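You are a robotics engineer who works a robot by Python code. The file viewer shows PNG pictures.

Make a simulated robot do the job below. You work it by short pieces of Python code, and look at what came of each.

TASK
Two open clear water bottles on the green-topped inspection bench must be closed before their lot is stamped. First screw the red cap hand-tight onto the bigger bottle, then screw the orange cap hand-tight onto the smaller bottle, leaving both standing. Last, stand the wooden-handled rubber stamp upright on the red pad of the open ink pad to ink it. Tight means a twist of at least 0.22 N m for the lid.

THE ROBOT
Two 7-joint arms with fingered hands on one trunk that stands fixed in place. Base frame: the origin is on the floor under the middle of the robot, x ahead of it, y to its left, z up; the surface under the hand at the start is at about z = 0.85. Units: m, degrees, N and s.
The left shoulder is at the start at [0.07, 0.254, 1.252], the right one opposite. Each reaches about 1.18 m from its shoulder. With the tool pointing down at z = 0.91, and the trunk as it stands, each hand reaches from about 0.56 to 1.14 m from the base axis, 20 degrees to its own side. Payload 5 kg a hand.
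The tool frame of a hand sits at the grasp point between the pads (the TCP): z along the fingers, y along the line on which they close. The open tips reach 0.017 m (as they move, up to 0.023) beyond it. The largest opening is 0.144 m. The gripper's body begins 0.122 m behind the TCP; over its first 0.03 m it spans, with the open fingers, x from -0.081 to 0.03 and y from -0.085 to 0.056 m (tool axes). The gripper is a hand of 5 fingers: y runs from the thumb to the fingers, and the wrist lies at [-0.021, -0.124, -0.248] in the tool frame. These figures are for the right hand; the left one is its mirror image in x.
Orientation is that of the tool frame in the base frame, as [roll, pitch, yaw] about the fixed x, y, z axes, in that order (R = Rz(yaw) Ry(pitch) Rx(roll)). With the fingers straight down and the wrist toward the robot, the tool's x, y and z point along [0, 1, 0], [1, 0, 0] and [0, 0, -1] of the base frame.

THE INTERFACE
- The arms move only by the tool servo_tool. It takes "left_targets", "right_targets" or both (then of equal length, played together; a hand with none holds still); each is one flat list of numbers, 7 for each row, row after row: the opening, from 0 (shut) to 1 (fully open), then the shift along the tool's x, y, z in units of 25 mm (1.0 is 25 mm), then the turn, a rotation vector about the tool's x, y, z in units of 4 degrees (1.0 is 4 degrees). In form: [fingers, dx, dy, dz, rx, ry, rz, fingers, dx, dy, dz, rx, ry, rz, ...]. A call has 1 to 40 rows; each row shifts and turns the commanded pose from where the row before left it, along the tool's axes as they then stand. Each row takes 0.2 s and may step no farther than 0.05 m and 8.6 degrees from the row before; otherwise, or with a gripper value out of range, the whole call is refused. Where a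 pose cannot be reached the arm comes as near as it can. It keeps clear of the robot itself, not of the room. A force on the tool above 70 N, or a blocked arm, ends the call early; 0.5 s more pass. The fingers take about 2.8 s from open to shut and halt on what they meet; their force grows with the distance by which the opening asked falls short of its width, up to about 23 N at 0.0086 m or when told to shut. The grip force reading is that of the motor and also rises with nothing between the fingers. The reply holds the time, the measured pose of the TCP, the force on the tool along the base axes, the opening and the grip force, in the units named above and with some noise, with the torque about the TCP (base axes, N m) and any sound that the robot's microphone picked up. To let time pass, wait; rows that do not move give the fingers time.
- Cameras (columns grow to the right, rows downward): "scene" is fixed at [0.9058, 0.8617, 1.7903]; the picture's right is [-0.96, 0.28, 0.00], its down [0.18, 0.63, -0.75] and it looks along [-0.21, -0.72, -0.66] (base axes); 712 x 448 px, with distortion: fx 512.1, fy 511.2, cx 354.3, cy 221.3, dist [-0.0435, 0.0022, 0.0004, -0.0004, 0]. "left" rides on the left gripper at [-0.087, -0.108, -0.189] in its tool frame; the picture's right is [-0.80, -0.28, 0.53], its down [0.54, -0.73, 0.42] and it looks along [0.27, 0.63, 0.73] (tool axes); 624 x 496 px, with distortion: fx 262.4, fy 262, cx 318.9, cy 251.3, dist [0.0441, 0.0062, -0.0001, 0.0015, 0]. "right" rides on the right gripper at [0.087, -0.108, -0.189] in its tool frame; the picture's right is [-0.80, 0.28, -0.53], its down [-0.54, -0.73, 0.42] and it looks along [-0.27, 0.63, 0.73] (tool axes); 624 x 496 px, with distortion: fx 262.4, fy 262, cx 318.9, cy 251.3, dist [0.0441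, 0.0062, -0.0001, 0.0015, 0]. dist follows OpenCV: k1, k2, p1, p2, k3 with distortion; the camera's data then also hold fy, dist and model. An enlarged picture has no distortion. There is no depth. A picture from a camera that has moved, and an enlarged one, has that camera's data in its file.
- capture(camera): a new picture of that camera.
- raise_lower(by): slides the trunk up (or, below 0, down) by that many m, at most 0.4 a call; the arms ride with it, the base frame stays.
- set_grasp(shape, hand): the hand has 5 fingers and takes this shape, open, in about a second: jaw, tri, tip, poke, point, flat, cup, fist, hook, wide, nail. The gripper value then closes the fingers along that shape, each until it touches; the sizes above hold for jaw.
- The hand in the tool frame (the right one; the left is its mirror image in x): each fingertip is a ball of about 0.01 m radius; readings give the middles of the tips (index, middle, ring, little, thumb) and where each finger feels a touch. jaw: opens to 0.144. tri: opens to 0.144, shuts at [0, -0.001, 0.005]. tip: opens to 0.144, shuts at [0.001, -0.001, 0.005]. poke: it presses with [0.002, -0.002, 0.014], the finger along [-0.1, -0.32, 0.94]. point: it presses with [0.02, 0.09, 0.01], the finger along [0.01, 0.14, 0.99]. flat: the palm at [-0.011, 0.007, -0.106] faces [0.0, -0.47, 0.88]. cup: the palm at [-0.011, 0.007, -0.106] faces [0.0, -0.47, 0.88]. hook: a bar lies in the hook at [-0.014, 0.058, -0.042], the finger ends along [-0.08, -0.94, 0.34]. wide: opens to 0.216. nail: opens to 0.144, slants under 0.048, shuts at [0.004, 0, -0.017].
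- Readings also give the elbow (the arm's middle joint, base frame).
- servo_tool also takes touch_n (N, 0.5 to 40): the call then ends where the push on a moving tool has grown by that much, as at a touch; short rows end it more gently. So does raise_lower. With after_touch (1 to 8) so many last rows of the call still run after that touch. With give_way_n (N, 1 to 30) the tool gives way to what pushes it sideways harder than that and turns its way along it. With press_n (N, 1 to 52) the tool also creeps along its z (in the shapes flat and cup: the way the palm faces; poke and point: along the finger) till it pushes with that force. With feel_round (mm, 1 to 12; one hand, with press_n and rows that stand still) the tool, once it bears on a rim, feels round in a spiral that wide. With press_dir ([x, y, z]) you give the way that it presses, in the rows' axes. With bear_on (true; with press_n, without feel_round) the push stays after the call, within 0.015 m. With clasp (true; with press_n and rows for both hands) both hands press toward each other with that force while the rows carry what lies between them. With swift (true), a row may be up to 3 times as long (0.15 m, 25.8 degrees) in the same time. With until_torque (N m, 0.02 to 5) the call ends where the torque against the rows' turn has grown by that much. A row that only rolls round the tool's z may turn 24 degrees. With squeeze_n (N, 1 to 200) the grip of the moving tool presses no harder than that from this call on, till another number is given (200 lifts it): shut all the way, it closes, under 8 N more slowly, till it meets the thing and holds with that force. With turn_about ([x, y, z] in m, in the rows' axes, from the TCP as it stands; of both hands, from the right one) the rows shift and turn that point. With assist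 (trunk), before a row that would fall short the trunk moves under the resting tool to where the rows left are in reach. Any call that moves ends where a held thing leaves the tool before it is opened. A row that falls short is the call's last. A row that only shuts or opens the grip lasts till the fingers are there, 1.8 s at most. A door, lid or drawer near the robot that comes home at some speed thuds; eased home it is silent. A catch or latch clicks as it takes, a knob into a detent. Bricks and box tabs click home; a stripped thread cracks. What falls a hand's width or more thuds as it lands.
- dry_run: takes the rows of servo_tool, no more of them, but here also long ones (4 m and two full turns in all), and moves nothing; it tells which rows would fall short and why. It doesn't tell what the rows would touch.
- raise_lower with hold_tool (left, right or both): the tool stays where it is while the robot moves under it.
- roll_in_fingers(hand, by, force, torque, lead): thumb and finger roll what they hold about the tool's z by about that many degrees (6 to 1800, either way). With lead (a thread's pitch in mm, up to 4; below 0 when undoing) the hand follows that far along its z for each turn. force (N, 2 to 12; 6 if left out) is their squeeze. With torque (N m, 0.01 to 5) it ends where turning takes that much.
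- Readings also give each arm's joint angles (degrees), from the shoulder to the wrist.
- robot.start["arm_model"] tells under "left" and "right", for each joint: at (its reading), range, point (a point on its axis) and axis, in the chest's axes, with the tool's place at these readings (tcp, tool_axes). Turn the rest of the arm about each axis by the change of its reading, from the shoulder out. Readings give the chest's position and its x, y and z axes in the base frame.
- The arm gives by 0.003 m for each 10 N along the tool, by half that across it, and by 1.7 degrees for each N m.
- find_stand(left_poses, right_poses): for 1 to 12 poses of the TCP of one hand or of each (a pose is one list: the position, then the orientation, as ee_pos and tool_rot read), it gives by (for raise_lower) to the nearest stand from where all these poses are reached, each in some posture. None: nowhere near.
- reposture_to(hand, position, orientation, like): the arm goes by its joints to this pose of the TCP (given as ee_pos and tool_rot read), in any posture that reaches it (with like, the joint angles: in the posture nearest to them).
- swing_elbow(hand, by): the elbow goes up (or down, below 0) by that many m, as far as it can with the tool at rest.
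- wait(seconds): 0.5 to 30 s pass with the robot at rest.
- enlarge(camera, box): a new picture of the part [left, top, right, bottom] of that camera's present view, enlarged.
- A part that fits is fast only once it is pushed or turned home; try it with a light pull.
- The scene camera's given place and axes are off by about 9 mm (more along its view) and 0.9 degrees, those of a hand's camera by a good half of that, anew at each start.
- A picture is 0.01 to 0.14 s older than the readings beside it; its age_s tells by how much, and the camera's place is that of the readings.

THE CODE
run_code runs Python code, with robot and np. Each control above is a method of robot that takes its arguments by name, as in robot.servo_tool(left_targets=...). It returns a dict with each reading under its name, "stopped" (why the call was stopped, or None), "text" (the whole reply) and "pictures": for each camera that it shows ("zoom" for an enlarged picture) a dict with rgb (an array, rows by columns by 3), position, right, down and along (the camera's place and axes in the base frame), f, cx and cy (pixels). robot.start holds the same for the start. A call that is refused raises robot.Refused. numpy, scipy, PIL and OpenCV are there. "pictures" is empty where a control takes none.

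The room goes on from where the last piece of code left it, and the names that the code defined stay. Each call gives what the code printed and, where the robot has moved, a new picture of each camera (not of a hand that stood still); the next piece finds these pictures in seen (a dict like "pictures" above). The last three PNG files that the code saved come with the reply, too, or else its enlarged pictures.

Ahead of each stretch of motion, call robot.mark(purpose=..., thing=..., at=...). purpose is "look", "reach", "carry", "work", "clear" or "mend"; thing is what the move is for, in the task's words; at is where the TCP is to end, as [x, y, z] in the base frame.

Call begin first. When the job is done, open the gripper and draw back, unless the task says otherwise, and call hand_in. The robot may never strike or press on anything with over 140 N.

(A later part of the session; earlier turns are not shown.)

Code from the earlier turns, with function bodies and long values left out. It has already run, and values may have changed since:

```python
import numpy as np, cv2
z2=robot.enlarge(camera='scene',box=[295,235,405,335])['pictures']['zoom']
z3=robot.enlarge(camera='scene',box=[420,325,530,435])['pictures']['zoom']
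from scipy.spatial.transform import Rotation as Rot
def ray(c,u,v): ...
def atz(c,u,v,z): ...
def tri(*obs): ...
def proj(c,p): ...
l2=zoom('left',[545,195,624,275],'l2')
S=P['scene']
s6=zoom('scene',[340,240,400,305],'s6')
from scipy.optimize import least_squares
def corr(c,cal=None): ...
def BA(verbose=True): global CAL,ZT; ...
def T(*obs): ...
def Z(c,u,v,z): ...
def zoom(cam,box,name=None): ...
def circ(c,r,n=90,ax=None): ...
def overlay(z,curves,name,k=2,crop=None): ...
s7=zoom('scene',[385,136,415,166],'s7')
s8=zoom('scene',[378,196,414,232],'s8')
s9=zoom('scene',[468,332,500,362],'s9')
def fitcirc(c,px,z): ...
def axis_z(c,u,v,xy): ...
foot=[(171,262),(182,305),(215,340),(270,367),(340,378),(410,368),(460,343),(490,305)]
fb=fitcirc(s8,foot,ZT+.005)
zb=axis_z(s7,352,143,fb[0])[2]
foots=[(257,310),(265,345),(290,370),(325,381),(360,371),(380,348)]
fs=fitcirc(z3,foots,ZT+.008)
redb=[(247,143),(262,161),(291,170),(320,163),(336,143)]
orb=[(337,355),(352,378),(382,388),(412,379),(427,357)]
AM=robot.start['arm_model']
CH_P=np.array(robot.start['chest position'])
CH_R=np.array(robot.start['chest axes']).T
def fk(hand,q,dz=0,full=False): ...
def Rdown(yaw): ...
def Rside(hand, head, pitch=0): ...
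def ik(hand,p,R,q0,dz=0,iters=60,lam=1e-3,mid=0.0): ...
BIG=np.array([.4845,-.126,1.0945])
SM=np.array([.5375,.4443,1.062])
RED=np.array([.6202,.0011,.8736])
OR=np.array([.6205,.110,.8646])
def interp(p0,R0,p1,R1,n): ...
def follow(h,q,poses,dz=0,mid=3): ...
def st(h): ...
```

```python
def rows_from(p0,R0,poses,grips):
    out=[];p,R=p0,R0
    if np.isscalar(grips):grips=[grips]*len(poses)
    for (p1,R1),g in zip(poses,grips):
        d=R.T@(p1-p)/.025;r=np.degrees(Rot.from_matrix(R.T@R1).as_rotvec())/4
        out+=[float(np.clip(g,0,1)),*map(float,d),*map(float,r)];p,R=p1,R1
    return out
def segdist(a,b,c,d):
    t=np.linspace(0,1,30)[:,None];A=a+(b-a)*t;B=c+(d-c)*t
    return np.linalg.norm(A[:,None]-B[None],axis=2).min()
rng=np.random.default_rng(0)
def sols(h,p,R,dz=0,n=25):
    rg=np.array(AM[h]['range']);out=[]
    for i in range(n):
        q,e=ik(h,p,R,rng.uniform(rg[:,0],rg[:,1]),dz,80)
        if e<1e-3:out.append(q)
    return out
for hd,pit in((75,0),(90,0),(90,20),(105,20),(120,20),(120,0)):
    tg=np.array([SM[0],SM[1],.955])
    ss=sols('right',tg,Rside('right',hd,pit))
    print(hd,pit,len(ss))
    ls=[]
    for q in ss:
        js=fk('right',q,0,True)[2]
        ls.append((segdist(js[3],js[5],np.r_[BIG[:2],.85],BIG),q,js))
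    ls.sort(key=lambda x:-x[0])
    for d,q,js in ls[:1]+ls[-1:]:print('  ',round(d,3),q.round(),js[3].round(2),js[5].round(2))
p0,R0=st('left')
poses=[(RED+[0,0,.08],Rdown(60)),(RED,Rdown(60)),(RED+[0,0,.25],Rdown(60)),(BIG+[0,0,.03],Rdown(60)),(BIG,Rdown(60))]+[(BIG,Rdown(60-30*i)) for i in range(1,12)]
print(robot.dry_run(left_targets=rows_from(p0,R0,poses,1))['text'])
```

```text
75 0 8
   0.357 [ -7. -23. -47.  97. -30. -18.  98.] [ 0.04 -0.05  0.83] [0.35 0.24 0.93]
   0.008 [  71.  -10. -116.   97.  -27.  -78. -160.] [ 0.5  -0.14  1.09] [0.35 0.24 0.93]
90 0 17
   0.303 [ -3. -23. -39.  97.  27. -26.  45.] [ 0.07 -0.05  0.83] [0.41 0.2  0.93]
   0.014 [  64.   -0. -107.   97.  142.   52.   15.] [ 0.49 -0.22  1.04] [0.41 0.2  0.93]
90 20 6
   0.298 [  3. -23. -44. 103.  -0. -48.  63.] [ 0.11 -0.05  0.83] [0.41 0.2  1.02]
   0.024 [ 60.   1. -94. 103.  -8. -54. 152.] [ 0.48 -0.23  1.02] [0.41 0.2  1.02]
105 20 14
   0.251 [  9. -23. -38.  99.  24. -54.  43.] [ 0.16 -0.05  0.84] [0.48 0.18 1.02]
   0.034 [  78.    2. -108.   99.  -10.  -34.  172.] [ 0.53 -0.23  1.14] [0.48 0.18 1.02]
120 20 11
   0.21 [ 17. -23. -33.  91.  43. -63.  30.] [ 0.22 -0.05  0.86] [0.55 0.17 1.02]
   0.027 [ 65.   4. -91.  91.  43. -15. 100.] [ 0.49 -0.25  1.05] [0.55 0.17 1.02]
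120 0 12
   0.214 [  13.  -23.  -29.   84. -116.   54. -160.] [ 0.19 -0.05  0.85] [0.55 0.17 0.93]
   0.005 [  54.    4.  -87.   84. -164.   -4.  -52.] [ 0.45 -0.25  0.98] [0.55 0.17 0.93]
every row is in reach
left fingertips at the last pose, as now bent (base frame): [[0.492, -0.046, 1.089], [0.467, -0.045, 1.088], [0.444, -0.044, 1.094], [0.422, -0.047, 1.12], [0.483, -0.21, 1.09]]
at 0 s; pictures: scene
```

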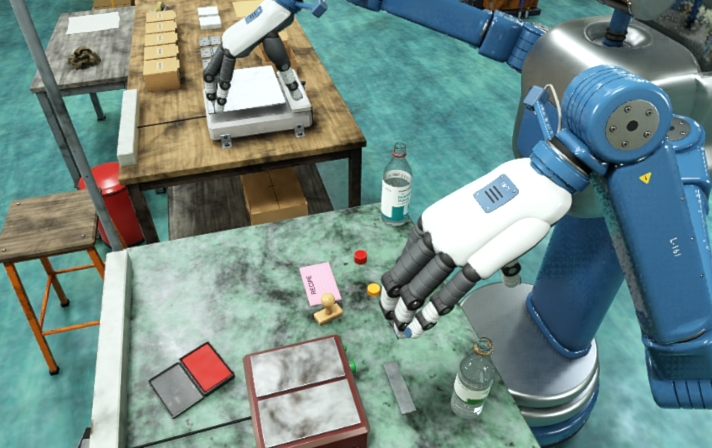

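```python
for dz in(0,.08):
  q0,e=ik('right',SM,Rdown(90),[100,0,-90,90,70,-50,10],dz,100,mid=3);print(q0.round(),e)
  for sg in(1,-1):
    q=q0.copy()
    for a in range(0,200,15):
        q,e=ik('right',SM,Rdown(90+sg*a),q,dz,40,mid=3)
        if e>2e-3:break
        js=fk('right',q,dz,True)[2]
        if a%30==0:print(dz,90+sg*a,q.round(),js[3].round(2),js[5].round(2))
print('hold big')
for hd in(80,90,100,110):
    tg=np.array([BIG[0],BIG[1],.955])
    ss=sols('right',tg,Rside('right',hd,0),n=20)
    ss.sort(key=lambda q:q[0])
    for q in ss[::3]:
        js=fk('right',q,0,True)[2];print(hd,q.round(),js[3].round(2))
```

```text
[ 94. -13. -87.  75.  93. -56.  -1.] 3.0967291118904055e-08
0 90 [ 93. -13. -86.  75.  93. -57.  -1.] [ 0.52 -0.11  1.28] [0.56 0.32 1.31]
0 120 [ 89. -19. -80.  60. 108. -71. -44.] [ 0.5  -0.07  1.25] [0.62 0.35 1.31]
0 90 [ 93. -13. -86.  75.  93. -57.  -1.] [ 0.52 -0.11  1.28] [0.56 0.32 1.31]
0 60 [100. -14. -93.  83.  76. -58.  45.] [ 0.51 -0.11  1.33] [0.49 0.33 1.31]
0 30 [104. -19. -94.  83.  68. -73.  79.] [ 0.49 -0.06  1.35] [0.44 0.36 1.31]
[ 88. -13. -91.  76.  89. -52.  -1.] 2.1977636253988616e-07
0.08 90 [ 87. -13. -90.  76.  88. -53.  -1.] [ 0.52 -0.11  1.31] [0.56 0.32 1.31]
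0.08 120 [ 83. -19. -83.  60. 105. -67. -46.] [ 0.5  -0.07  1.28] [0.62 0.35 1.31]
0.08 90 [ 87. -13. -90.  76.  88. -53.  -1.] [ 0.52 -0.11  1.31] [0.56 0.32 1.31]
0.08 60 [ 92. -14. -95.  84.  67. -57.  46.] [ 0.52 -0.11  1.35] [0.49 0.33 1.31]
0.08 30 [ 92. -19. -95.  83.  57. -75.  79.] [ 0.5  -0.06  1.35] [0.44 0.36 1.31]
hold big
80 [-25.  51. -13. 134. -46.   3. 172.] [-0.02 -0.61  0.96]
80 [ -22.   -5.   18.  134.  -99.   62. -155.] [-0.08 -0.23  0.81]
80 [-14. -23.  30. 134.  75. -83.  20.] [-0.01 -0.09  0.82]
80 [  26.   76.  -77.  134.  -88.  -32. -135.] [ 0.14 -0.7   1.12]
80 [  88.   67. -147.  134.  -83.  -54. -132.] [ 0.27 -0.68  1.22]
90 [-19.  54. -14. 130. -41.  14. 172.] [ 0.01 -0.63  0.97]
90 [-17.  57. -17. 130. 153. -12. -20.] [ 0.02 -0.64  0.99]
90 [  20.   75.  -65.  130. -116.  -22. -105.] [ 0.14 -0.7   1.11]
90 [ 50.  76. -98. 130.  73.  30.  69.] [ 0.18 -0.7   1.15]
100 [-16.  33.  -0. 124. 110. -46.  18.] [-0.01 -0.51  0.87]
100 [-11.  57. -18. 124. -37.  25. 172.] [ 0.05 -0.64  0.98]
100 [ -7.  62. -26. 124. 158. -22. -21.] [ 0.07 -0.66  1.02]
100 [  11.   71.  -50.  124. -164.  -21.  -56.] [ 0.13 -0.69  1.08]
100 [  82.   71. -131.  124.   60.   36.   86.] [ 0.24 -0.69  1.2 ]
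110 [  -8.   45.  -11.  119.  -54.   46. -172.] [ 0.06 -0.58  0.92]
110 [ -5.   3.  18. 119.  94. -89.  25.] [ 0.06 -0.29  0.78]
110 [ 11.  66. -43. 119. -14.  31. 154.] [ 0.13 -0.67  1.05]
110 [  85.   68. -131.  119.   43.   39.  105.] [ 0.27 -0.68  1.21]
at 0 s; pictures: none, as the robot has not moved
```

```python
print('wood bench',Z(S,364,143,.85),Z(S,120,178,.85),Z(S,305,10,.85))
def bez(ctrl,t):
    c=[np.array(x,float) for x in ctrl]
    while len(c)>1:c=[a+(b-a)*t for a,b in zip(c[:-1],c[1:])]
    return c[0]
def slerp(R0,R1,t): return Rot.from_rotvec(Rot.from_matrix(R1@R0.T).as_rotvec()*t).as_matrix()@R0
p0,R0=st('right')
for hd,pit in((90,0),(100,0),(100,15),(90,15)):
    Rg=Rside('right',hd,pit);tg=np.array([BIG[0],BIG[1],.955]);pre=tg-Rg[:,2]*.10
    n=24
    poses=[(bez([p0,[.72,-.3,1.25],pre-Rg[:,2]*.08+[0.03,0,.06],pre],t),slerp(R0,Rg,min(1,t*1.1))) for t in np.linspace(0,1,n+1)[1:]]+[(tg,Rg)]
    r=robot.dry_run(right_targets=rows_from(p0,R0,poses,1));print(hd,pit,r['text'])
    q=robot.start['right_joint angles']
    for i,(p,R) in enumerate(poses):
        q,e=ik('right',p,R,q,0,30,mid=1)
        if i%6==0:print('   ',q.round(),round(e,4),fk('right',q,0,True)[2][3].round(2))
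print(r.keys())
```

```text
wood bench [ 0.4488 -0.5248  0.85  ] [ 1.2306 -0.5386  0.85  ] [ 0.3657 -1.8549  0.85  ]
90 0 every row is in reach
right fingertips at the last pose, as now bent (base frame): [[0.565, -0.122, 0.964], [0.566, -0.121, 0.939], [0.567, -0.127, 0.916], [0.564, -0.153, 0.894], [0.401, -0.124, 0.954]]
    [ 106.   36.  -79.   91. -105.   86. -123.] 0.0 [ 0.45 -0.5   1.37]
    [  94.   64.  -73.  113.  -94.   65. -119.] 0.0 [ 0.3  -0.66  1.28]
    [  75.   88.  -76.  126.  -74.   29. -133.] 0.0 [ 0.12 -0.72  1.25]
    [ 127.  105. -147.  132.  -40.   18. -172.] 0.0375 [ 0.01 -0.71  1.17]
    [  86.   70. -139.  130.  -98.  -42. -116.] 0.0 [ 0.25 -0.69  1.21]
100 0 every row is in reach
right fingertips at the last pose, as now bent (base frame): [[0.563, -0.108, 0.964], [0.564, -0.107, 0.939], [0.566, -0.113, 0.916], [0.567, -0.139, 0.894], [0.402, -0.139, 0.954]]
    [ 106.   35.  -79.   91. -105.   86. -124.] 0.0 [ 0.45 -0.5   1.37]
    [  93.   63.  -72.  109.  -90.   66. -124.] 0.0 [ 0.31 -0.65  1.28]
    [  72.   84.  -72.  119.  -63.   36. -145.] 0.0 [ 0.16 -0.71  1.24]
    [ -14.   61.    5.  119.  -50.   41. -168.] 0.0 [ 0.05 -0.66  1.03]
    [ -16.   30.    2.  124.  -73.   49. -161.] 0.0 [-0.01 -0.49  0.85]
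100 15 every row is in reach
right fingertips at the last pose, as now bent (base frame): [[0.562, -0.107, 0.963], [0.564, -0.112, 0.938], [0.567, -0.123, 0.917], [0.57, -0.154, 0.903], [0.401, -0.139, 0.954]]
    [ 106.   35.  -79.   91. -105.   87. -124.] 0.0 [ 0.45 -0.49  1.37]
    [  96.   61.  -73.  109.  -92.   70. -124.] 0.0 [ 0.33 -0.65  1.29]
    [  80.   82.  -73.  121.  -75.   44. -135.] 0.0 [ 0.17 -0.71  1.25]
    [  97.   91. -112.  127.  -39.   23. -172.] 0.0159 [ 0.09 -0.72  1.24]
    [  64.   79. -102.  131. -134.  -12.  -87.] 0.0002 [ 0.18 -0.71  1.19]
90 15 every row is in reach
right fingertips at the last pose, as now bent (base frame): [[0.565, -0.121, 0.963], [0.566, -0.126, 0.938], [0.567, -0.138, 0.917], [0.564, -0.169, 0.903], [0.401, -0.125, 0.954]]
    [ 106.   35.  -79.   91. -105.   87. -124.] 0.0 [ 0.45 -0.5   1.37]
    [  97.   62.  -74.  112.  -96.   69. -119.] 0.0 [ 0.32 -0.65  1.29]
    [  82.   86.  -75.  127.  -85.   40. -124.] 0.0 [ 0.14 -0.72  1.25]
    [  93.   97. -112.  133.  -41.   13. -172.] 0.0002 [ 0.05 -0.72  1.24]
    [  92.   76. -137.  136.  -80.  -24. -139.] 0.0 [ 0.2  -0.7   1.23]
dict_keys(['stopped', 'text', 'every row is in reach', 'right fingertips at the last pose, as now bent (base frame)', 'pictures'])
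at 0 s; pictures: scene
```

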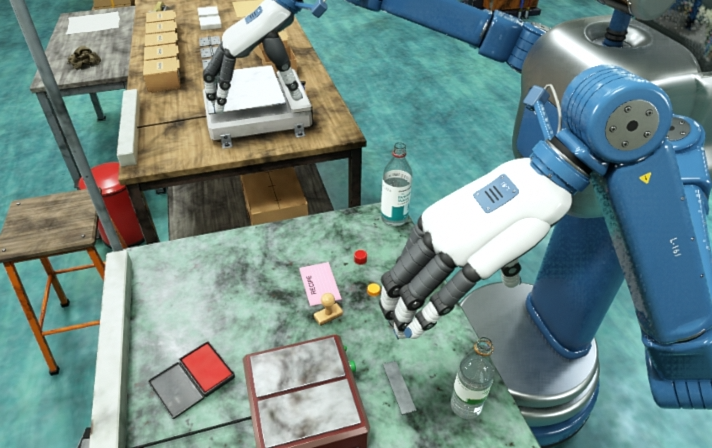

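```python
LAST=dict(robot.start)
def upd(r):
    global LAST
    LAST={**LAST,**{k:v for k,v in r.items() if k!='pictures'}};return r
def cur(h):
    return np.array(LAST[h+'_ee_pos']),Rot.from_euler('xyz',LAST[h+'_tool_rot'],degrees=True).as_matrix()
def show(r,hs=('left','right'),tips=False):
    print('t',r.get('time'),'stopped',r.get('stopped'),'chest',r.get('chest position'))
    for h in hs:
        print(' ',h,*[r.get(h+k) for k in('_ee_pos','_tool_rot')],'F',r.get(h+'_ft_force'),'M',r.get(h+'_moment'),'w',r.get(h+'_gripper_width'),'ff',r.get(h+'_finger_force'))
        print('     q',r.get(h+'_joint angles'),'elbow',r.get(h+'_elbow'))
        if tips:print('     tips',r.get(h+'_fingertips'))
    std={'stopped','text','time','pictures','chest position','chest axes','trunk travel left (down, up)'}|{h+k for h in('left','right') for k in('_ee_pos','_tool_rot','_ft_force','_moment','_gripper_width','_finger_force','_shape','_fingertips','_joint angles','_elbow')}
    for k in r:
        if k not in std:print('  *',k,r[k])
def ease(n): 
    t=np.linspace(0,1,n+1)[1:];return 0.35*t+0.65*(t*t*(3-2*t))
def sm(t,a,b):
    x=np.clip((t-a)/(b-a),0,1);return 0.5*x+0.5*x*x*(3-2*x)
def chk(rows):
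    a=np.array(rows).reshape(-1,7)
    return len(a),round(np.linalg.norm(a[:,1:4],axis=1).max()*.025,4),round(np.linalg.norm(a[:,4:],axis=1).max()*4,2)
robot.mark(purpose='reach',thing='red cap',at=[float(RED[0]),float(RED[1]),0.867])
r=upd(robot.set_grasp(shape='tri',hand='left'))
r=upd(robot.set_grasp(shape='tri',hand='right'));show(r,tips=True)
n=22;ts=ease(n)
pL,RL=cur('left');pR,RR=cur('right')
hovL=np.array([RED[0],RED[1],.93])
posesL=[(bez([pL,[.66,.25,1.30],[.62,.02,1.12],hovL],t),slerp(RL,Rdown(-45),sm(t,0,.7))) for t in ts]
RgB=Rside('right',95,15);tgB=np.array([BIG[0],BIG[1],.955]);preB=tgB-RgB[:,2]*.11
posesR=[(bez([pR,[.72,-.3,1.27],preB-RgB[:,2]*.08+[0.04,0,.07],preB],t),slerp(RR,RgB,t)) for t in ts]
rl=rows_from(pL,RL,posesL,[1-.55*sm(t,0,.8) for t in ts]);rr=rows_from(pR,RR,posesR,1)
print(chk(rl),chk(rr))
print(robot.dry_run(left_targets=rl,right_targets=rr)['text'])
q=LAST['left_joint angles']
for i,(p,R) in enumerate(posesL):
    q,e=ik('left',p,R,q,0,30,mid=1)
    if i%4==1:
        js=fk('left',q,0,True)[2];print(q.round(),js[3].round(2),js[5].round(2),round(segdist(js[3],js[5],np.r_[SM[:2],.85],SM),3))
```

```text
t 1.8 stopped None chest [0.0075, 0.0023, 1.2519]
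  left [0.662, 0.5074, 1.3056] [-179.9, 0.2, 90.0] F [0.9, 0.4, 0.1] M [-0.03, 0.0, 0.0] w 0.1432 ff 0.1
     q [69.3, 56.4, -14.6, 103.0, 65.0, -115.6, 21.1] elbow [0.3293, 0.6381, 1.19]
     tips [[-0.013, 0.0813, 0.0058], [0.0132, 0.0814, 0.0067], [0.0348, -0.0096, -0.0786], [0.0521, -0.011, -0.0867], [-0.0012, -0.0838, 0.0026]]
  right [0.8236, -0.107, 1.2822] [-179.8, 0.1, 89.9] F [0.8, -0.9, -0.3] M [-0.03, 0.0, -0.02] w 0.1434 ff 0.2
     q [107.5, 31.3, -79.7, 88.6, -106.8, 89.4, -124.1] elbow [0.4663, -0.4679, 1.3855]
     tips [[0.0134, 0.0806, 0.0049], [-0.0127, 0.0823, 0.0064], [-0.0363, -0.01, -0.0771], [-0.0514, -0.0131, -0.0805], [-0.0008, -0.0826, 0.0034]]
(22, np.float64(0.0424), np.float64(4.68)) (22, np.float64(0.0327), np.float64(4.52))
right hand would fall short: row 19, 20, 21, 22 (row 19: joint 3, 7 at its end (1 is at the shoulder); short by 0.018 m and 3.0 degrees; another posture of the arm reaches the last pose; with assist the robot looks for a place from which the rows are in reach)
left fingertips at the last pose, as now bent (base frame): [[0.668, -0.065, 0.924], [0.687, -0.048, 0.923], [0.637, 0.033, 1.007], [0.648, 0.045, 1.016], [0.561, 0.06, 0.926]]
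right fingertips at the last pose, as now bent (base frame): [[0.574, -0.216, 0.995], [0.575, -0.222, 0.97], [0.491, -0.315, 0.967], [0.489, -0.324, 0.954], [0.411, -0.236, 0.982]]
[  73.   59.  -23.  105.   70. -111.   25.] [0.32 0.65 1.21] [0.54 0.5  1.55] 0.326
[  79.   57.  -36.  112.   77. -103.   32.] [0.34 0.64 1.23] [0.54 0.39 1.53] 0.311
[ 79.  50. -46. 119.  79. -93.  32.] [0.39 0.6  1.21] [0.55 0.28 1.46] 0.25
[ 73.  43. -56. 122.  73. -83.  28.] [0.42 0.55 1.17] [0.56 0.18 1.35] 0.169
[ 67.  38. -65. 122.  60. -77.  33.] [0.43 0.52 1.12] [0.55 0.12 1.25] 0.113
[ 63.  37. -69. 121.  53. -73.  33.] [0.43 0.51 1.08] [0.55 0.1  1.18] 0.097
at 2 s; pictures: scene
```

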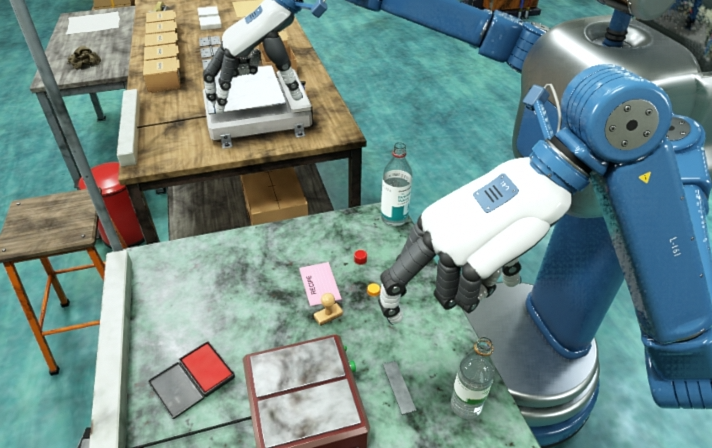

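```python
def clear(h,q,dz):
    js=fk(h,q,dz,True)[2]
    return [round(min(segdist(js[1],js[3],np.r_[B[:2],.85],B),segdist(js[3],js[5],np.r_[B[:2],.85],B),segdist(js[4],js[5],np.r_[B[:2],.85],B)),3) for B in(BIG,SM)]
def sim(h,q,poses,dz=0,mid=0.5,every=0):
    worst=0;cl=[9,9];qs=[]
    for i,(p,R) in enumerate(poses):
        q,e=ik(h,p,R,q,dz,25,mid=mid);worst=max(worst,e);cl=np.minimum(cl,clear(h,q,dz));qs.append(q)
        if every and i%every==0:print('     ',q.round(),round(e,4),fk(h,q,dz,True)[2][3].round(2),clear(h,q,dz))
    return q,round(worst,4),cl,fk(h,q,dz,True)[2][3].round(2)
for dz in(0,.1,.15,.2,.25):
  for yaw in(-45,-25):
    pl=pL+[0,0,dz]
    poses=[(bez([pl,[.66,.25,1.30],[.62,.02,1.12],hovL],t),slerp(RL,Rdown(yaw),sm(t,0,.7))) for t in ts]+[(RED-[0,0,.005],Rdown(yaw))]
    q,w,cl,el=sim('left',LAST['left_joint angles'],poses,dz)
    print(dz,yaw,'pick',q.round(),w,cl,el)
    if yaw==-45:
      for y0 in(60,30):
        poses=[(bez([RED,RED+[0,0,.25],BIG+[0.03,0.03,.1],BIG],t),Rdown(yaw+(y0-yaw)*sm(t,.3,1))) for t in ts]
        q1,w,cl,el=sim('left',q,poses,dz);print('    carry',y0,q1.round(),w,cl,el)
        q2,w,cl,el=sim('left',q1,[(BIG,Rdown(y0-a)) for a in range(0,y0+255,15)],dz);print('    turn',q2.round(),w,cl,el)
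```

```text
0 -45 pick [ 52.  35. -64. 119.  46. -73.  28.] 0.0 [0.24  0.094] [0.39 0.5  1.02]
    carry 60 [ 121.   -5. -102.  108.  107. -105.  165.] 0.0 [0.242 0.088] [0.47 0.18 1.48]
    turn [ 107.   -4.  -95.   91.  128. -114. -144.] 0.0 [0.253 0.247] [0.52 0.19 1.38]
    carry 30 [ 112.    2.  -94.  118.   86. -107.  143.] 0.0 [0.242 0.089] [0.51 0.23 1.43]
    turn [ 107.   -4.  -95.   91.  128. -114. -144.] 0.0 [0.251 0.225] [0.52 0.19 1.38]
0 -25 pick [ 58.  34. -73. 122.  36. -80.  56.] 0.0 [0.203 0.094] [0.42 0.49 1.04]
0.1 -45 pick [ 41.  33. -62. 114.  38. -67.  23.] 0.0 [0.24  0.123] [0.35 0.48 1.05]
    carry 60 [ 108.   -6. -104.  109.   96. -106.  170.] 0.0 [0.242 0.117] [0.51 0.17 1.48]
    turn [  96.   -4.  -97.   92.  118. -112. -142.] 0.0 [0.265 0.334] [0.53 0.19 1.4 ]
    carry 30 [ 100.    0.  -98.  119.   75. -110.  146.] 0.0 [0.242 0.118] [0.53 0.22 1.43]
    turn [  95.   -4.  -96.   92.  117. -113. -141.] 0.0 [0.263 0.315] [0.53 0.19 1.39]
0.1 -25 pick [ 45.  33. -70. 116.  26. -75.  51.] 0.0 [0.203 0.135] [0.37 0.48 1.07]
0.15 -45 pick [ 36.  32. -62. 110.  35. -63.  20.] 0.0 [0.24  0.142] [0.33 0.48 1.08]
    carry 60 [  99.   -6. -104.  108.   89. -110.  172.] 0.0003 [0.242 0.14 ] [0.53 0.17 1.46]
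    turn [  94.   -5. -101.   91.  115. -109. -143.] 0.0002 [0.27 0.37] [0.53 0.18 1.43]
    carry 30 [  93.    0. -100.  119.   68. -111.  147.] 0.0 [0.242 0.14 ] [0.54 0.22 1.42]
    turn [  94.   -5. -101.   91.  115. -109. -143.] 0.0 [0.27  0.361] [0.53 0.18 1.42]
0.15 -25 pick [ 40.  31. -69. 112.  21. -71.  48.] 0.0 [0.203 0.153] [0.35 0.47 1.09]
0.2 -45 pick [ 32.  30. -61. 105.  32. -59.  17.] 0.0 [0.24  0.164] [0.31 0.46 1.11]
    carry 60 [  89.   -5. -103.  107.   80. -114.  172.] 0.0 [0.242 0.164] [0.53 0.18 1.44]
    turn [ 117.  -19. -131.   90.  -39.   81.   18.] 0.0 [0.271 0.458] [0.47 0.08 1.63]
    carry 30 [  87.    0. -102.  117.   61. -112.  146.] 0.0 [0.242 0.164] [0.54 0.22 1.42]
    turn [ 117.  -19. -131.   90.  -39.   81.   18.] 0.0 [0.274 0.428] [0.47 0.08 1.63]
0.2 -25 pick [ 34.  30. -67. 108.  17. -67.  46.] 0.0 [0.203 0.174] [0.32 0.46 1.11]
0.25 -45 pick [ 29.  29. -60. 100.  30. -55.  14.] 0.0 [0.24  0.186] [0.29 0.45 1.14]
    carry 60 [  85.   -5. -107.  105.   76. -112.  172.] 0.0 [0.242 0.187] [0.53 0.18 1.46]
    turn [ 111.  -20. -133.   88.  -43.   79.   19.] 0.0 [0.273 0.476] [0.48 0.07 1.64]
    carry 30 [  79.    1. -104.  115.   54. -113.  144.] 0.0 [0.242 0.187] [0.53 0.23 1.41]
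    turn [ 111.  -20. -133.   88.  -43.   79.   19.] 0.0 [0.273 0.417] [0.48 0.07 1.64]
0.25 -25 pick [ 30.  28. -65. 103.  14. -62.  43.] 0.0 [0.203 0.198] [0.3  0.45 1.14]
at 2 s; pictures: none, as the robot has not moved
```

```python
for dz in(.15,):
 for hd,pit in((80,15),(95,15),(80,25),(95,25),(70,20)):
    Rg=Rside('right',hd,pit);pre=tgB-Rg[:,2]*.11
    for via in([.72,-.3,1.35],[.75,-.25,1.1]):
        poses=[(bez([pR+[0,0,dz],via,pre-Rg[:,2]*.08+[0.04,0,.07],pre],t),slerp(RR,Rg,t)) for t in ts]+interp(pre,Rg,tgB,Rg,4)
        o=sim('right',LAST['right_joint angles'],poses,dz,mid=0.3)
        print(dz,hd,pit,via,o[0].round(),o[1:])
    q=o[0]
    tgS=np.array([SM[0],SM[1],.95])
    for hs in(70,90):
        Rs=Rside('right',hs,pit);preS=tgS-Rs[:,2]*.11
        poses=[(bez([pre,pre+[-.12,0,.1],[.33,.1,1.05],preS],t),slerp(Rg,Rs,t)) for t in ts]+interp(preS,Rs,tgS,Rs,4)
        o=sim('right',q,poses,dz,mid=0.3);print('      small',hs,o[0].round(),o[1:])
```

```text
0.15 80 15 [0.72, -0.3, 1.35] [  66.   64. -131.  124.  -78.  -46. -146.] (np.float64(0.0078), array([0.275, 0.82 ]), array([ 0.27, -0.66,  1.29]))
0.15 80 15 [0.75, -0.25, 1.1] [  66.   64. -131.  124.  -78.  -46. -146.] (np.float64(0.0327), array([0.275, 0.82 ]), array([ 0.27, -0.66,  1.29]))
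      small 70 [  65.  -15. -124.   86.  -17.  -78. -164.] (np.float64(0.0081), array([0.061, 0.275]), array([ 0.47, -0.1 ,  1.2 ]))
      small 90 [  70.   -8. -125.   87.  -29.  -55. -160.] (np.float64(0.0), array([0.044, 0.275]), array([ 0.49, -0.16,  1.23]))
0.15 95 15 [0.72, -0.3, 1.35] [ -20.   14.    7.  118.  -93.   60. -171.] (np.float64(0.0017), array([0.275, 0.84 ]), array([-0.05, -0.37,  0.97]))
0.15 95 15 [0.75, -0.25, 1.1] [ -20.   14.    7.  118.  -93.   60. -171.] (np.float64(0.0019), array([0.275, 0.84 ]), array([-0.05, -0.37,  0.97]))
      small 70 [ -12.  -23.  -36.   85. -164.    6. -139.] (np.float64(0.0573), array([0.259, 0.296]), array([ 0.01, -0.05,  0.98]))
      small 90 [  -5.  -23.  -36.   87. -157.   26. -144.] (np.float64(0.0), array([0.176, 0.275]), array([ 0.06, -0.05,  0.98]))
0.15 80 25 [0.72, -0.3, 1.35] [ -19.   53.  -24.  130. -162.   14.  -88.] (np.float64(0.1034), array([0.265, 0.808]), array([ 0.  , -0.62,  1.12]))
0.15 80 25 [0.75, -0.25, 1.1] [ -19.   53.  -24.  130. -162.   14.  -88.] (np.float64(0.1034), array([0.265, 0.808]), array([ 0.  , -0.62,  1.12]))
      small 70 [ -12.  -23.  -35.   88. -164.   14. -144.] (np.float64(0.0892), array([0.28 , 0.301]), array([ 0.01, -0.05,  0.98]))
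      small 90 [  -4.  -23.  -36.   89. -164.   33. -143.] (np.float64(0.03), array([0.2  , 0.273]), array([ 0.07, -0.05,  0.98]))
0.15 95 25 [0.72, -0.3, 1.35] [ -15.   51.  -20.  123.  -93.   23. -157.] (np.float64(0.0085), array([0.265, 0.829]), array([ 0.03, -0.61,  1.1 ]))
0.15 95 25 [0.75, -0.25, 1.1] [ -15.   51.  -20.  123.  -93.   23. -157.] (np.float64(0.0022), array([0.265, 0.829]), array([ 0.03, -0.61,  1.1 ]))
      small 70 [ -12.  -23.  -35.   88. -164.   14. -144.] (np.float64(0.0892), array([0.252, 0.301]), array([ 0.01, -0.05,  0.98]))
      small 90 [  -4.  -23.  -36.   89. -164.   33. -143.] (np.float64(0.0224), array([0.183, 0.273]), array([ 0.07, -0.05,  0.98]))
0.15 70 20 [0.72, -0.3, 1.35] [ -29.   38.  -14.  130. -163.   15.  -95.] (np.float64(0.1535), array([0.271, 0.795]), array([-0.08, -0.53,  1.06]))
0.15 70 20 [0.75, -0.25, 1.1] [ -29.   38.  -14.  130. -163.   15.  -95.] (np.float64(0.1535), array([0.271, 0.795]), array([-0.08, -0.53,  1.06]))
      small 70 [ -12.  -23.  -36.   87. -164.   10. -142.] (np.float64(0.0729), array([0.296, 0.299]), array([ 0.01, -0.05,  0.98]))
      small 90 [  -5.  -23.  -36.   89. -164.   30. -141.] (np.float64(0.0243), array([0.203, 0.273]), array([ 0.06, -0.05,  0.98]))
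at 2 s; pictures: none, as the robot has not moved
```

```python
dz=.15
qR0=np.array(LAST['right_joint angles'])
for hd,pit in((85,15),(95,15),(85,20)):
  Rg=Rside('right',hd,pit);pre=tgB-Rg[:,2]*.11
  for seed in([-15,35,-15,120,60,-35,40],[-5,55,-35,120,30,-10,70],[-15,15,0,120,70,-50,30]):
    qp,e=ik('right',pre,Rg,seed,dz,60)
    path=np.array([fk('right',qR0+(qp-qR0)*t,dz)[0] for t in np.linspace(0,1,11)])
    a,b=path[0],path[-1];u=(b-a)/np.linalg.norm(b-a)
    dev=np.linalg.norm(np.cross(path-a,u),axis=1).max()
    o=sim('right',qp,interp(pre,Rg,tgB,Rg,5),dz,mid=.3)
    print(hd,pit,qp.round(),round(e,4),'dev',dev.round(3),'hold',o[0].round(),o[3])
    if hd==85 and pit==15:print(path[::2].round(2).tolist())
    q=o[0]
    for hs in(75,90):
        Rs=Rside('right',hs,pit);preS=tgS-Rs[:,2]*.11
        poses=interp(tgB,Rg,pre,Rg,3)+[(bez([pre,pre+[-.12,0,.1],[.33,.1,1.05],preS],t),slerp(Rg,Rs,t)) for t in ts]+interp(preS,Rs,tgS,Rs,4)
        o=sim('right',q,poses,dz,mid=0.3);print('      small',hs,o[0].round(),o[1:])
```

```text
85 15 [-33.  43.   5. 121. 113. -30.   1.] 0.0001 dev 0.245 hold [-23.  43. -14. 122.  96. -17.  13.] [-0.04 -0.56  1.07]
[[0.82, -0.11, 1.44], [0.66, 0.09, 1.39], [0.7, 0.01, 1.47], [0.81, -0.17, 1.29], [0.71, -0.24, 1.03], [0.48, -0.23, 0.98]]
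      small 75 [ -9. -23. -42.  87. -32. -18.  90.] (np.float64(0.001), array([0.256, 0.275]), array([ 0.03, -0.05,  0.98]))
      small 90 [ -3. -20. -39.  87.  19. -24.  44.] (np.float64(0.0), array([0.186, 0.275]), array([ 0.08, -0.07,  0.97]))
85 15 [-17.  76. -33. 121.  44.  19.  84.] 0.0001 dev 0.14 hold [-12.  59. -35. 122.  40.   4.  77.] [ 0.05 -0.64  1.14]
[[0.82, -0.11, 1.44], [0.72, -0.02, 1.28], [0.67, -0.03, 1.23], [0.64, -0.11, 1.14], [0.56, -0.18, 1.05], [0.48, -0.23, 0.98]]
      small 75 [ -9. -23. -42.  87. -32. -18.  90.] (np.float64(0.001), array([0.256, 0.275]), array([ 0.03, -0.05,  0.98]))
      small 90 [ -2. -19. -40.  87.  18. -24.  47.] (np.float64(0.0), array([0.186, 0.275]), array([ 0.08, -0.08,  0.97]))
85 15 [-28.  23.  16. 121.  96. -51.   9.] 0.0002 dev 0.291 hold [-26.  17.   4. 122.  83. -45.  13.] [-0.09 -0.39  0.98]
[[0.82, -0.11, 1.44], [0.66, 0.13, 1.43], [0.72, 0.04, 1.55], [0.85, -0.15, 1.35], [0.74, -0.22, 1.05], [0.48, -0.23, 0.98]]
      small 75 [ -9. -23. -42.  87. -32. -18.  90.] (np.float64(0.001), array([0.256, 0.275]), array([ 0.03, -0.05,  0.98]))
      small 90 [ -5. -23. -36.  87.  23. -26.  36.] (np.float64(0.0), array([0.186, 0.275]), array([ 0.06, -0.05,  0.98]))
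95 15 [-23.  45.   1. 115. 118. -41.  -2.] 0.0 dev 0.229 hold [-18.  42. -12. 118. 106. -31.   4.] [-0.01 -0.56  1.05]
      small 75 [ -9. -23. -42.  87. -32. -18.  90.] (np.float64(0.0), array([0.241, 0.275]), array([ 0.03, -0.05,  0.98]))
      small 90 [ -2. -19. -40.  87.  18. -24.  47.] (np.float64(0.0), array([0.176, 0.275]), array([ 0.08, -0.08,  0.97]))
95 15 [ 21.  79. -68. 115.  26.  26. 105.] 0.0001 dev 0.116 hold [ 15.  68. -63. 118.  32.  14.  93.] [ 0.14 -0.67  1.21]
      small 75 [ 23.  -4. -78.  87. 135.  46. -30.] (np.float64(0.0), array([0.193, 0.275]), array([ 0.26, -0.18,  0.98]))
      small 90 [ 37.   1. -87.  87. 147.  35. -25.] (np.float64(0.0), array([0.086, 0.275]), array([ 0.36, -0.23,  1.03]))
95 15 [-20.  27.  13. 115. 101. -59.   7.] 0.0 dev 0.267 hold [-20.  21.   3. 118.  91. -53.   9.] [-0.05 -0.42  0.98]
      small 75 [ -9. -23. -42.  87. -32. -18.  90.] (np.float64(0.0), array([0.241, 0.275]), array([ 0.03, -0.05,  0.98]))
      small 90 [ -5. -23. -36.  87.  23. -26.  36.] (np.float64(0.0), array([0.176, 0.275]), array([ 0.06, -0.05,  0.98]))
85 20 [-34.  49.   4. 125. 105. -25.  10.] 0.0002 dev 0.235 hold [-23.  45. -15. 125.  77. -17.  31.] [-0.03 -0.58  1.08]
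      small 75 [ -8. -23. -44.  89. -33. -25.  89.] (np.float64(0.0193), array([0.256, 0.271]), array([ 0.04, -0.05,  0.98]))
      small 90 [ -2. -20. -40.  89.   9. -29.  51.] (np.float64(0.0065), array([0.19 , 0.271]), array([ 0.08, -0.07,  0.97]))
85 20 [-24.  76. -23. 125.  45.  12.  81.] 0.0001 dev 0.142 hold [-14.  58. -30. 125.  39.  -4.  76.] [ 0.04 -0.64  1.14]
      small 75 [ -8. -23. -44.  89. -33. -25.  89.] (np.float64(0.0193), array([0.256, 0.271]), array([ 0.04, -0.05,  0.98]))
      small 90 [  1. -17. -44.  89.   5. -29.  61.] (np.float64(0.0065), array([0.19 , 0.271]), array([ 0.1 , -0.1 ,  0.96]))
85 20 [-29.  25.  16. 125.  90. -50.  15.] 0.0001 dev 0.292 hold [-26.  18.   3. 125.  75. -45.  18.] [-0.09 -0.4   0.99]
      small 75 [ -8. -23. -44.  89. -33. -25.  89.] (np.float64(0.0193), array([0.256, 0.271]), array([ 0.04, -0.05,  0.98]))
      small 90 [ -4. -23. -37.  89.  12. -30.  44.] (np.float64(0.0065), array([0.19 , 0.271]), array([ 0.07, -0.05,  0.98]))
at 2 s; pictures: none, as the robot has not moved
```

```python
def handpts(h,g=1.0):
    o=.011+.072*g
    P_=np.array([[.013,o,.006],[-.013,o,.006],[0,-o,.003],[.013,.02+o*.9,-.04],[-.013,.02+o*.9,-.04],[0,-.02-o*.8,-.05],[-.06,.03,-.06],[-.07,.05,-.1],[.02,.05,-.1],[0,-.06,-.13],[-.06,-.03,-.15],[.087,-.108,-.189],[-.021,-.07,-.18],[-.021,-.124,-.248]])
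    if h=='left':P_[:,0]*=-1
    return P_
def dist_b(X,B,r):
    d=np.hypot(X[:,0]-B[0],X[:,1]-B[1]);zz=X[:,2]
    rr=np.interp(zz,[B[2]-.09,B[2]-.03],[r,.017])
    return np.hypot(np.maximum(d-rr,0),np.maximum(zz-B[2],0)).min()
def hclear(h,poses,g=1.0):
    X=np.vstack([p+handpts(h,g)@R.T for p,R in poses])
    return round(dist_b(X,BIG,.0365),3),round(dist_b(X,SM,.032),3),round(X[:,2].min(),3)
dz=.15
RgB=Rside('right',92,12);preB=tgB-RgB[:,2]*.11
for off in([.06,-.08,.12],[.1,-.1,.16],[.03,-.1,.08]):
  for pit in(12,30):
    pm=preB+off;Rm=Rside('right',85,pit)
    for seed in([-15,45,-5,115,90,-35,20],[-10,55,-20,115,60,-20,50],[0,65,-35,115,30,-10,70]):
        qp,e=ik('right',pm,Rm,seed,dz,60)
        ps=[fk('right',qR0+(qp-qR0)*t,dz) for t in np.linspace(0,1,21)]
        path=np.array([p for p,R in ps]);a,b=path[0],path[-1];u=(b-a)/np.linalg.norm(b-a)
        dev=np.linalg.norm(np.cross(path-a,u),axis=1).max()
        o=sim('right',qp,interp(pm,Rm,preB,RgB,8)+interp(preB,RgB,tgB,RgB,4),dz,mid=.3)
        print(off,pit,qp.round(),'dev',dev.round(2),'len',np.linalg.norm(np.diff(path,axis=0),axis=1).sum().round(2),hclear('right',ps)[0],'hold',o[0].round(),o[3])
```

```text
[0.06, -0.08, 0.12] 12 [-24.  47.  16. 118. 116. -40.  15.] dev 0.24 len 1.29 0.161 hold [-22.  32.  -5. 118. 101. -37.   5.] [-0.05 -0.5   1.02]
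[0.06, -0.08, 0.12] 12 [-43. 103.  -6. 118.  61.  38.  90.] dev 0.1 len 0.58 0.1 hold [-66. 128.   7. 128.  95.  43.  55.] [ 0.35 -0.62  1.49]
[0.06, -0.08, 0.12] 12 [  5.  90. -45. 118.  41.  27. 106.] dev 0.12 len 0.56 0.101 hold [  3.  64. -51. 118.  27.  14.  97.] [ 0.11 -0.66  1.18]
[0.06, -0.08, 0.12] 30 [-27.  58.  18. 125.  96. -37.  31.] dev 0.21 len 1.15 0.162 hold [-22.  32.  -5. 118. 101. -37.   5.] [-0.05 -0.5   1.02]
[0.06, -0.08, 0.12] 30 [-24. 108. -19. 125.  71.  21.  76.] dev 0.1 len 0.59 0.145 hold [-66. 128.   6. 128.  95.  45.  55.] [ 0.35 -0.62  1.49]
[0.06, -0.08, 0.12] 30 [ -7.  99. -29. 125.  49.  12.  94.] dev 0.11 len 0.56 0.151 hold [ -2.  62. -44. 118.  11.  13. 111.] [ 0.09 -0.66  1.16]
[0.1, -0.1, 0.16] 12 [-17.  50.  15. 115. 116. -42.  20.] dev 0.22 len 1.26 0.186 hold [-22.  31.  -5. 118. 101. -38.   5.] [-0.05 -0.49  1.02]
[0.1, -0.1, 0.16] 12 [-20.  57.  13. 115. 124. -36.  14.] dev 0.21 len 1.22 0.186 hold [-21.  37. -10. 118. 107. -31.   3.] [-0.03 -0.53  1.04]
[0.1, -0.1, 0.16] 12 [ 15.  90. -48. 115.  30.  26. 122.] dev 0.11 len 0.53 0.135 hold [  5.  65. -53. 118.  30.  14.  94.] [ 0.11 -0.67  1.18]
[0.1, -0.1, 0.16] 30 [-19.  61.  16. 122.  98. -41.  34.] dev 0.19 len 1.15 0.187 hold [-22.  30.  -4. 118. 100. -39.   6.] [-0.05 -0.49  1.01]
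[0.1, -0.1, 0.16] 30 [-34.  78.  19. 121. 117. -22.  22.] dev 0.2 len 1.05 0.187 hold [-20.  42. -14. 118. 112. -27.  -1.] [-0.02 -0.56  1.06]
[0.1, -0.1, 0.16] 30 [-16. 105. -17. 122.  45.  16. 105.] dev 0.09 len 0.53 0.174 hold [-66. 145.  -5. 127. 101.  64.  57.] [ 0.43 -0.52  1.53]
[0.03, -0.1, 0.08] 12 [-29.  44.  18. 116. 120. -43.   6.] dev 0.24 len 1.37 0.162 hold [-22.  33.  -6. 118. 103. -36.   5.] [-0.04 -0.51  1.02]
[0.03, -0.1, 0.08] 12 [-31.  92. -17. 116.  46.  35.  98.] dev 0.12 len 0.61 0.071 hold [ -3.  62. -42. 118.   7.  12. 115.] [ 0.08 -0.65  1.16]
[0.03, -0.1, 0.08] 12 [ -3.  91. -43. 116.  43.  34. 100.] dev 0.13 len 0.61 0.065 hold [  2.  64. -49. 118.  23.  13. 100.] [ 0.1  -0.66  1.17]
[0.03, -0.1, 0.08] 30 [-34.  55.  21. 124. 101. -37.  21.] dev 0.22 len 1.22 0.184 hold [-22.  33.  -6. 118. 102. -36.   5.] [-0.04 -0.5   1.02]
[0.03, -0.1, 0.08] 30 [-28. 109. -23. 124.  72.  29.  71.] dev 0.1 len 0.62 0.106 hold [-66. 127.   7. 128.  95.  43.  55.] [ 0.35 -0.62  1.49]
[0.03, -0.1, 0.08] 30 [ -8. 100. -36. 124.  56.  19.  84.] dev 0.11 len 0.61 0.113 hold [ -1.  63. -45. 118.  14.  13. 108.] [ 0.09 -0.66  1.17]
at 2 s; pictures: none, as the robot has not moved
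```

```python
for hd in(70,78):
 RgB=Rside('right',hd,15);preB=tgB-RgB[:,2]*.11
 for off in([.06,-.08,.14],[.02,-.06,.1]):
  for pit in(25,40):
    pm=preB+off;Rm=Rside('right',hd,pit)
    for seed in([-10,65,-25,125,20,-20,80],[10,80,-50,125,30,-10,80]):
        qp,e=ik('right',pm,Rm,seed,dz,60)
        ps=[fk('right',qR0+(qp-qR0)*t,dz) for t in np.linspace(0,1,21)]
        path=np.array([p for p,R in ps]);a,b=path[0],path[-1];u=(b-a)/np.linalg.norm(b-a)
        dev=np.linalg.norm(np.cross(path-a,u),axis=1).max()
        o=sim('right',qp,interp(pm,Rm,preB,RgB,8)+interp(preB,RgB,tgB,RgB,4),dz,mid=.3)
        Rs=Rside('right',80,15);preS=tgS-Rs[:,2]*.11
        poses=interp(tgB,RgB,preB,RgB,3)+[(bez([preB,preB+[-.12,0,.1],[.33,.1,1.05],preS],t),slerp(RgB,Rs,t)) for t in ts]+interp(preS,Rs,tgS,Rs,4)
        o2=sim('right',o[0],poses,dz,mid=.3)
        print(hd,off,pit,qp.round(),round(e,3),'dev',dev.round(2),'len',np.linalg.norm(np.diff(path,axis=0),axis=1).sum().round(2),hclear('right',ps)[0],'hold',o[0].round(),o[1],o[3],'sm',o2[2][0],o2[3])
```

```text
70 [0.06, -0.08, 0.14] 25 [-64.  69.  36. 139.  34.  -9. 103.] 0.0 dev 0.17 len 0.72 0.144 hold [-29.  38. -15. 128.  15.  -8.  89.] 0.0 [-0.08 -0.54  1.06] sm 0.25 [ 0.05 -0.06  0.97]
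70 [0.06, -0.08, 0.14] 25 [  97.  105. -129.  139.  -25.   -8.  165.] 0.0 dev 0.1 len 0.56 0.139 hold [-23.  50. -28. 128. -53. -14. 163.] 0.1069 [-0.02 -0.6   1.1 ] sm 0.226 [ 0.16 -0.15  0.95]
70 [0.06, -0.08, 0.14] 40 [-60.  71.  41. 144.  42. -29.  93.] 0.0 dev 0.17 len 0.84 0.144 hold [-29.  38. -15. 128.  18.  -8.  85.] 0.0 [-0.08 -0.53  1.06] sm 0.25 [ 0.05 -0.06  0.98]
70 [0.06, -0.08, 0.14] 40 [ 21. 104. -55. 144. -10. -21. 156.] 0.0 dev 0.09 len 0.56 0.143 hold [-23.  50. -28. 128. -53. -14. 163.] 0.1069 [-0.02 -0.6   1.1 ] sm 0.226 [ 0.16 -0.15  0.95]
70 [0.02, -0.06, 0.1] 25 [-61.  63.  27. 140.  26.  -9. 102.] 0.0 dev 0.19 len 0.75 0.13 hold [-29.  39. -16. 128.  14.  -8.  90.] 0.0 [-0.08 -0.54  1.06] sm 0.25 [ 0.05 -0.07  0.97]
70 [0.02, -0.06, 0.1] 25 [-63.  65.  28. 140.  13.  -8. 116.] 0.0 dev 0.18 len 0.72 0.118 hold [-29.  40. -17. 128.   1.  -8. 104.] 0.0 [-0.07 -0.55  1.07] sm 0.25 [ 0.07 -0.09  0.96]
70 [0.02, -0.06, 0.1] 40 [-63.  69.  34. 144.  31. -24.  96.] 0.013 dev 0.17 len 0.81 0.145 hold [-29.  39. -16. 128.  14.  -8.  90.] 0.0055 [-0.08 -0.54  1.06] sm 0.25 [ 0.05 -0.07  0.97]
70 [0.02, -0.06, 0.1] 40 [ 12. 103. -56. 144. -33. -25. 172.] 0.013 dev 0.12 len 0.63 0.096 hold [-23.  50. -28. 128. -53. -14. 163.] 0.1069 [-0.02 -0.6   1.1 ] sm 0.226 [ 0.16 -0.15  0.95]
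78 [0.06, -0.08, 0.14] 25 [-59.  72.  35. 132. 104. -10.  34.] 0.0 dev 0.18 len 0.98 0.155 hold [-27.  41. -14. 125.  75. -11.  32.] 0.0002 [-0.06 -0.55  1.06] sm 0.195 [ 0.23 -0.18  0.97]
78 [0.06, -0.08, 0.14] 25 [ 28. 100. -66. 132.  79.  13.  66.] 0.0 dev 0.13 len 0.6 0.148 hold [ 20.  69. -77. 125. 101.  29.  24.] 0.0 [ 0.15 -0.68  1.21] sm 0.145 [ 0.31 -0.2   1.  ]
78 [0.06, -0.08, 0.14] 40 [-56.  73.  39. 138.  66. -26.  68.] 0.0 dev 0.17 len 0.91 0.155 hold [-24.  48. -21. 125.  50.  -4.  60.] 0.0 [-0.03 -0.59  1.09] sm 0.242 [ 0.04 -0.05  0.98]
78 [0.06, -0.08, 0.14] 40 [ 30. 102. -59. 138.  16.  -9. 127.] 0.0 dev 0.09 len 0.54 0.154 hold [-20.  53. -27. 125. -53.  -4. 166.] 0.1045 [-0.   -0.62  1.11] sm 0.226 [ 0.16 -0.15  0.95]
78 [0.02, -0.06, 0.1] 25 [-66.  73.  30. 135.  14.   1. 118.] 0.006 dev 0.15 len 0.68 0.119 hold [-22.  50. -23. 125.   6.  -2. 106.] 0.0 [-0.02 -0.6   1.1 ] sm 0.242 [ 0.07 -0.09  0.96]
78 [0.02, -0.06, 0.1] 25 [ 12. 100. -59. 135.  90.  22.  50.] 0.0 dev 0.14 len 0.65 0.13 hold [  8.  67. -64. 125. 101.  24.  22.] 0.0 [ 0.12 -0.67  1.2 ] sm 0.165 [ 0.28 -0.2   0.99]
78 [0.02, -0.06, 0.1] 40 [-66.  73.  39. 141.  47. -20.  81.] 0.0 dev 0.16 len 0.83 0.149 hold [-23.  49. -22. 125.  34.  -3.  78.] 0.0 [-0.02 -0.6   1.1 ] sm 0.242 [ 0.04 -0.05  0.98]
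78 [0.02, -0.06, 0.1] 40 [ 31. 101. -69. 141. -17. -13. 153.] 0.0 dev 0.1 len 0.6 0.101 hold [-20.  53. -27. 125. -53.  -4. 166.] 0.1045 [-0.   -0.62  1.11] sm 0.226 [ 0.16 -0.15  0.95]
at 2 s; pictures: none, as the robot has not moved
```

```python
RgB=Rside('right',78,15);preB=tgB-RgB[:,2]*.11
pm=preB+[.05,-.07,.13];Rm=Rside('right',78,30)
best=None
for seed in([0,88,-38,133,70,5,70],[-10,88,-25,133,70,5,70],[10,95,-50,133,70,8,70]):
    qp,e=ik('right',pm,Rm,seed,.15,60)
    ps=[fk('right',qR0+(qp-qR0)*t,.15) for t in np.linspace(0,1,21)]
    path=np.array([p for p,R in ps])
    o=sim('right',qp,interp(pm,Rm,preB,RgB,8)+interp(preB,RgB,tgB,RgB,4),.15,mid=.3)
    print(qp.round(),e,np.linalg.norm(np.diff(path,axis=0),axis=1).sum().round(2),hclear('right',ps),o[0].round(),o[1],o[3])
    if best is None:best=qp
def eul(R):return [float(a) for a in Rot.from_matrix(R).as_euler('xyz',degrees=True)]
def fl(p):return [float(a) for a in p]
robot.mark(purpose='reach',thing='bigger bottle',at=fl(tgB))
r=upd(robot.raise_lower(by=0.15));show(r)
```

```text
[ -0. 105. -41. 135. 101.  18.  45.] 0.00019467483801020847 0.67 (np.float64(0.147), np.float64(0.518), np.float64(1.091)) [ -4.  64. -49. 125. 102.  18.  18.] 0.0 [ 0.08 -0.66  1.17]
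[ -8. 108. -35. 135. 100.  22.  47.] 0.0001514675507643432 0.66 (np.float64(0.147), np.float64(0.525), np.float64(1.091)) [-10.  61. -41. 125. 103.  14.  15.] 0.0 [ 0.05 -0.65  1.15]
[ 16. 102. -54. 135. 103.  13.  41.] 0.00017238363932598578 0.7 (np.float64(0.146), np.float64(0.512), np.float64(1.091)) [  9.  67. -64. 125. 101.  24.  22.] 0.0 [ 0.12 -0.67  1.2 ]
t 4.2 stopped None chest [0.0075, 0.0032, 1.4001]
  left [0.6622, 0.5087, 1.4551] [-179.8, 0.2, 90.0] F [1.6, -0.1, -0.3] M [-0.03, 0.01, -0.05] w 0.1432 ff 0.1
     q [69.4, 56.5, -14.7, 103.0, 65.1, -115.7, 21.1] elbow [0.3305, 0.6378, 1.3379]
  right [0.8244, -0.1049, 1.433] [-179.7, 0.1, 90.0] F [0.6, 0.2, -0.4] M [-0.01, 0.02, -0.02] w 0.1433 ff 0.1
     q [107.5, 31.2, -79.5, 88.5, -106.8, 89.5, -124.2] elbow [0.4678, -0.4682, 1.5313]
at 4 s; pictures: scene, right, left
```

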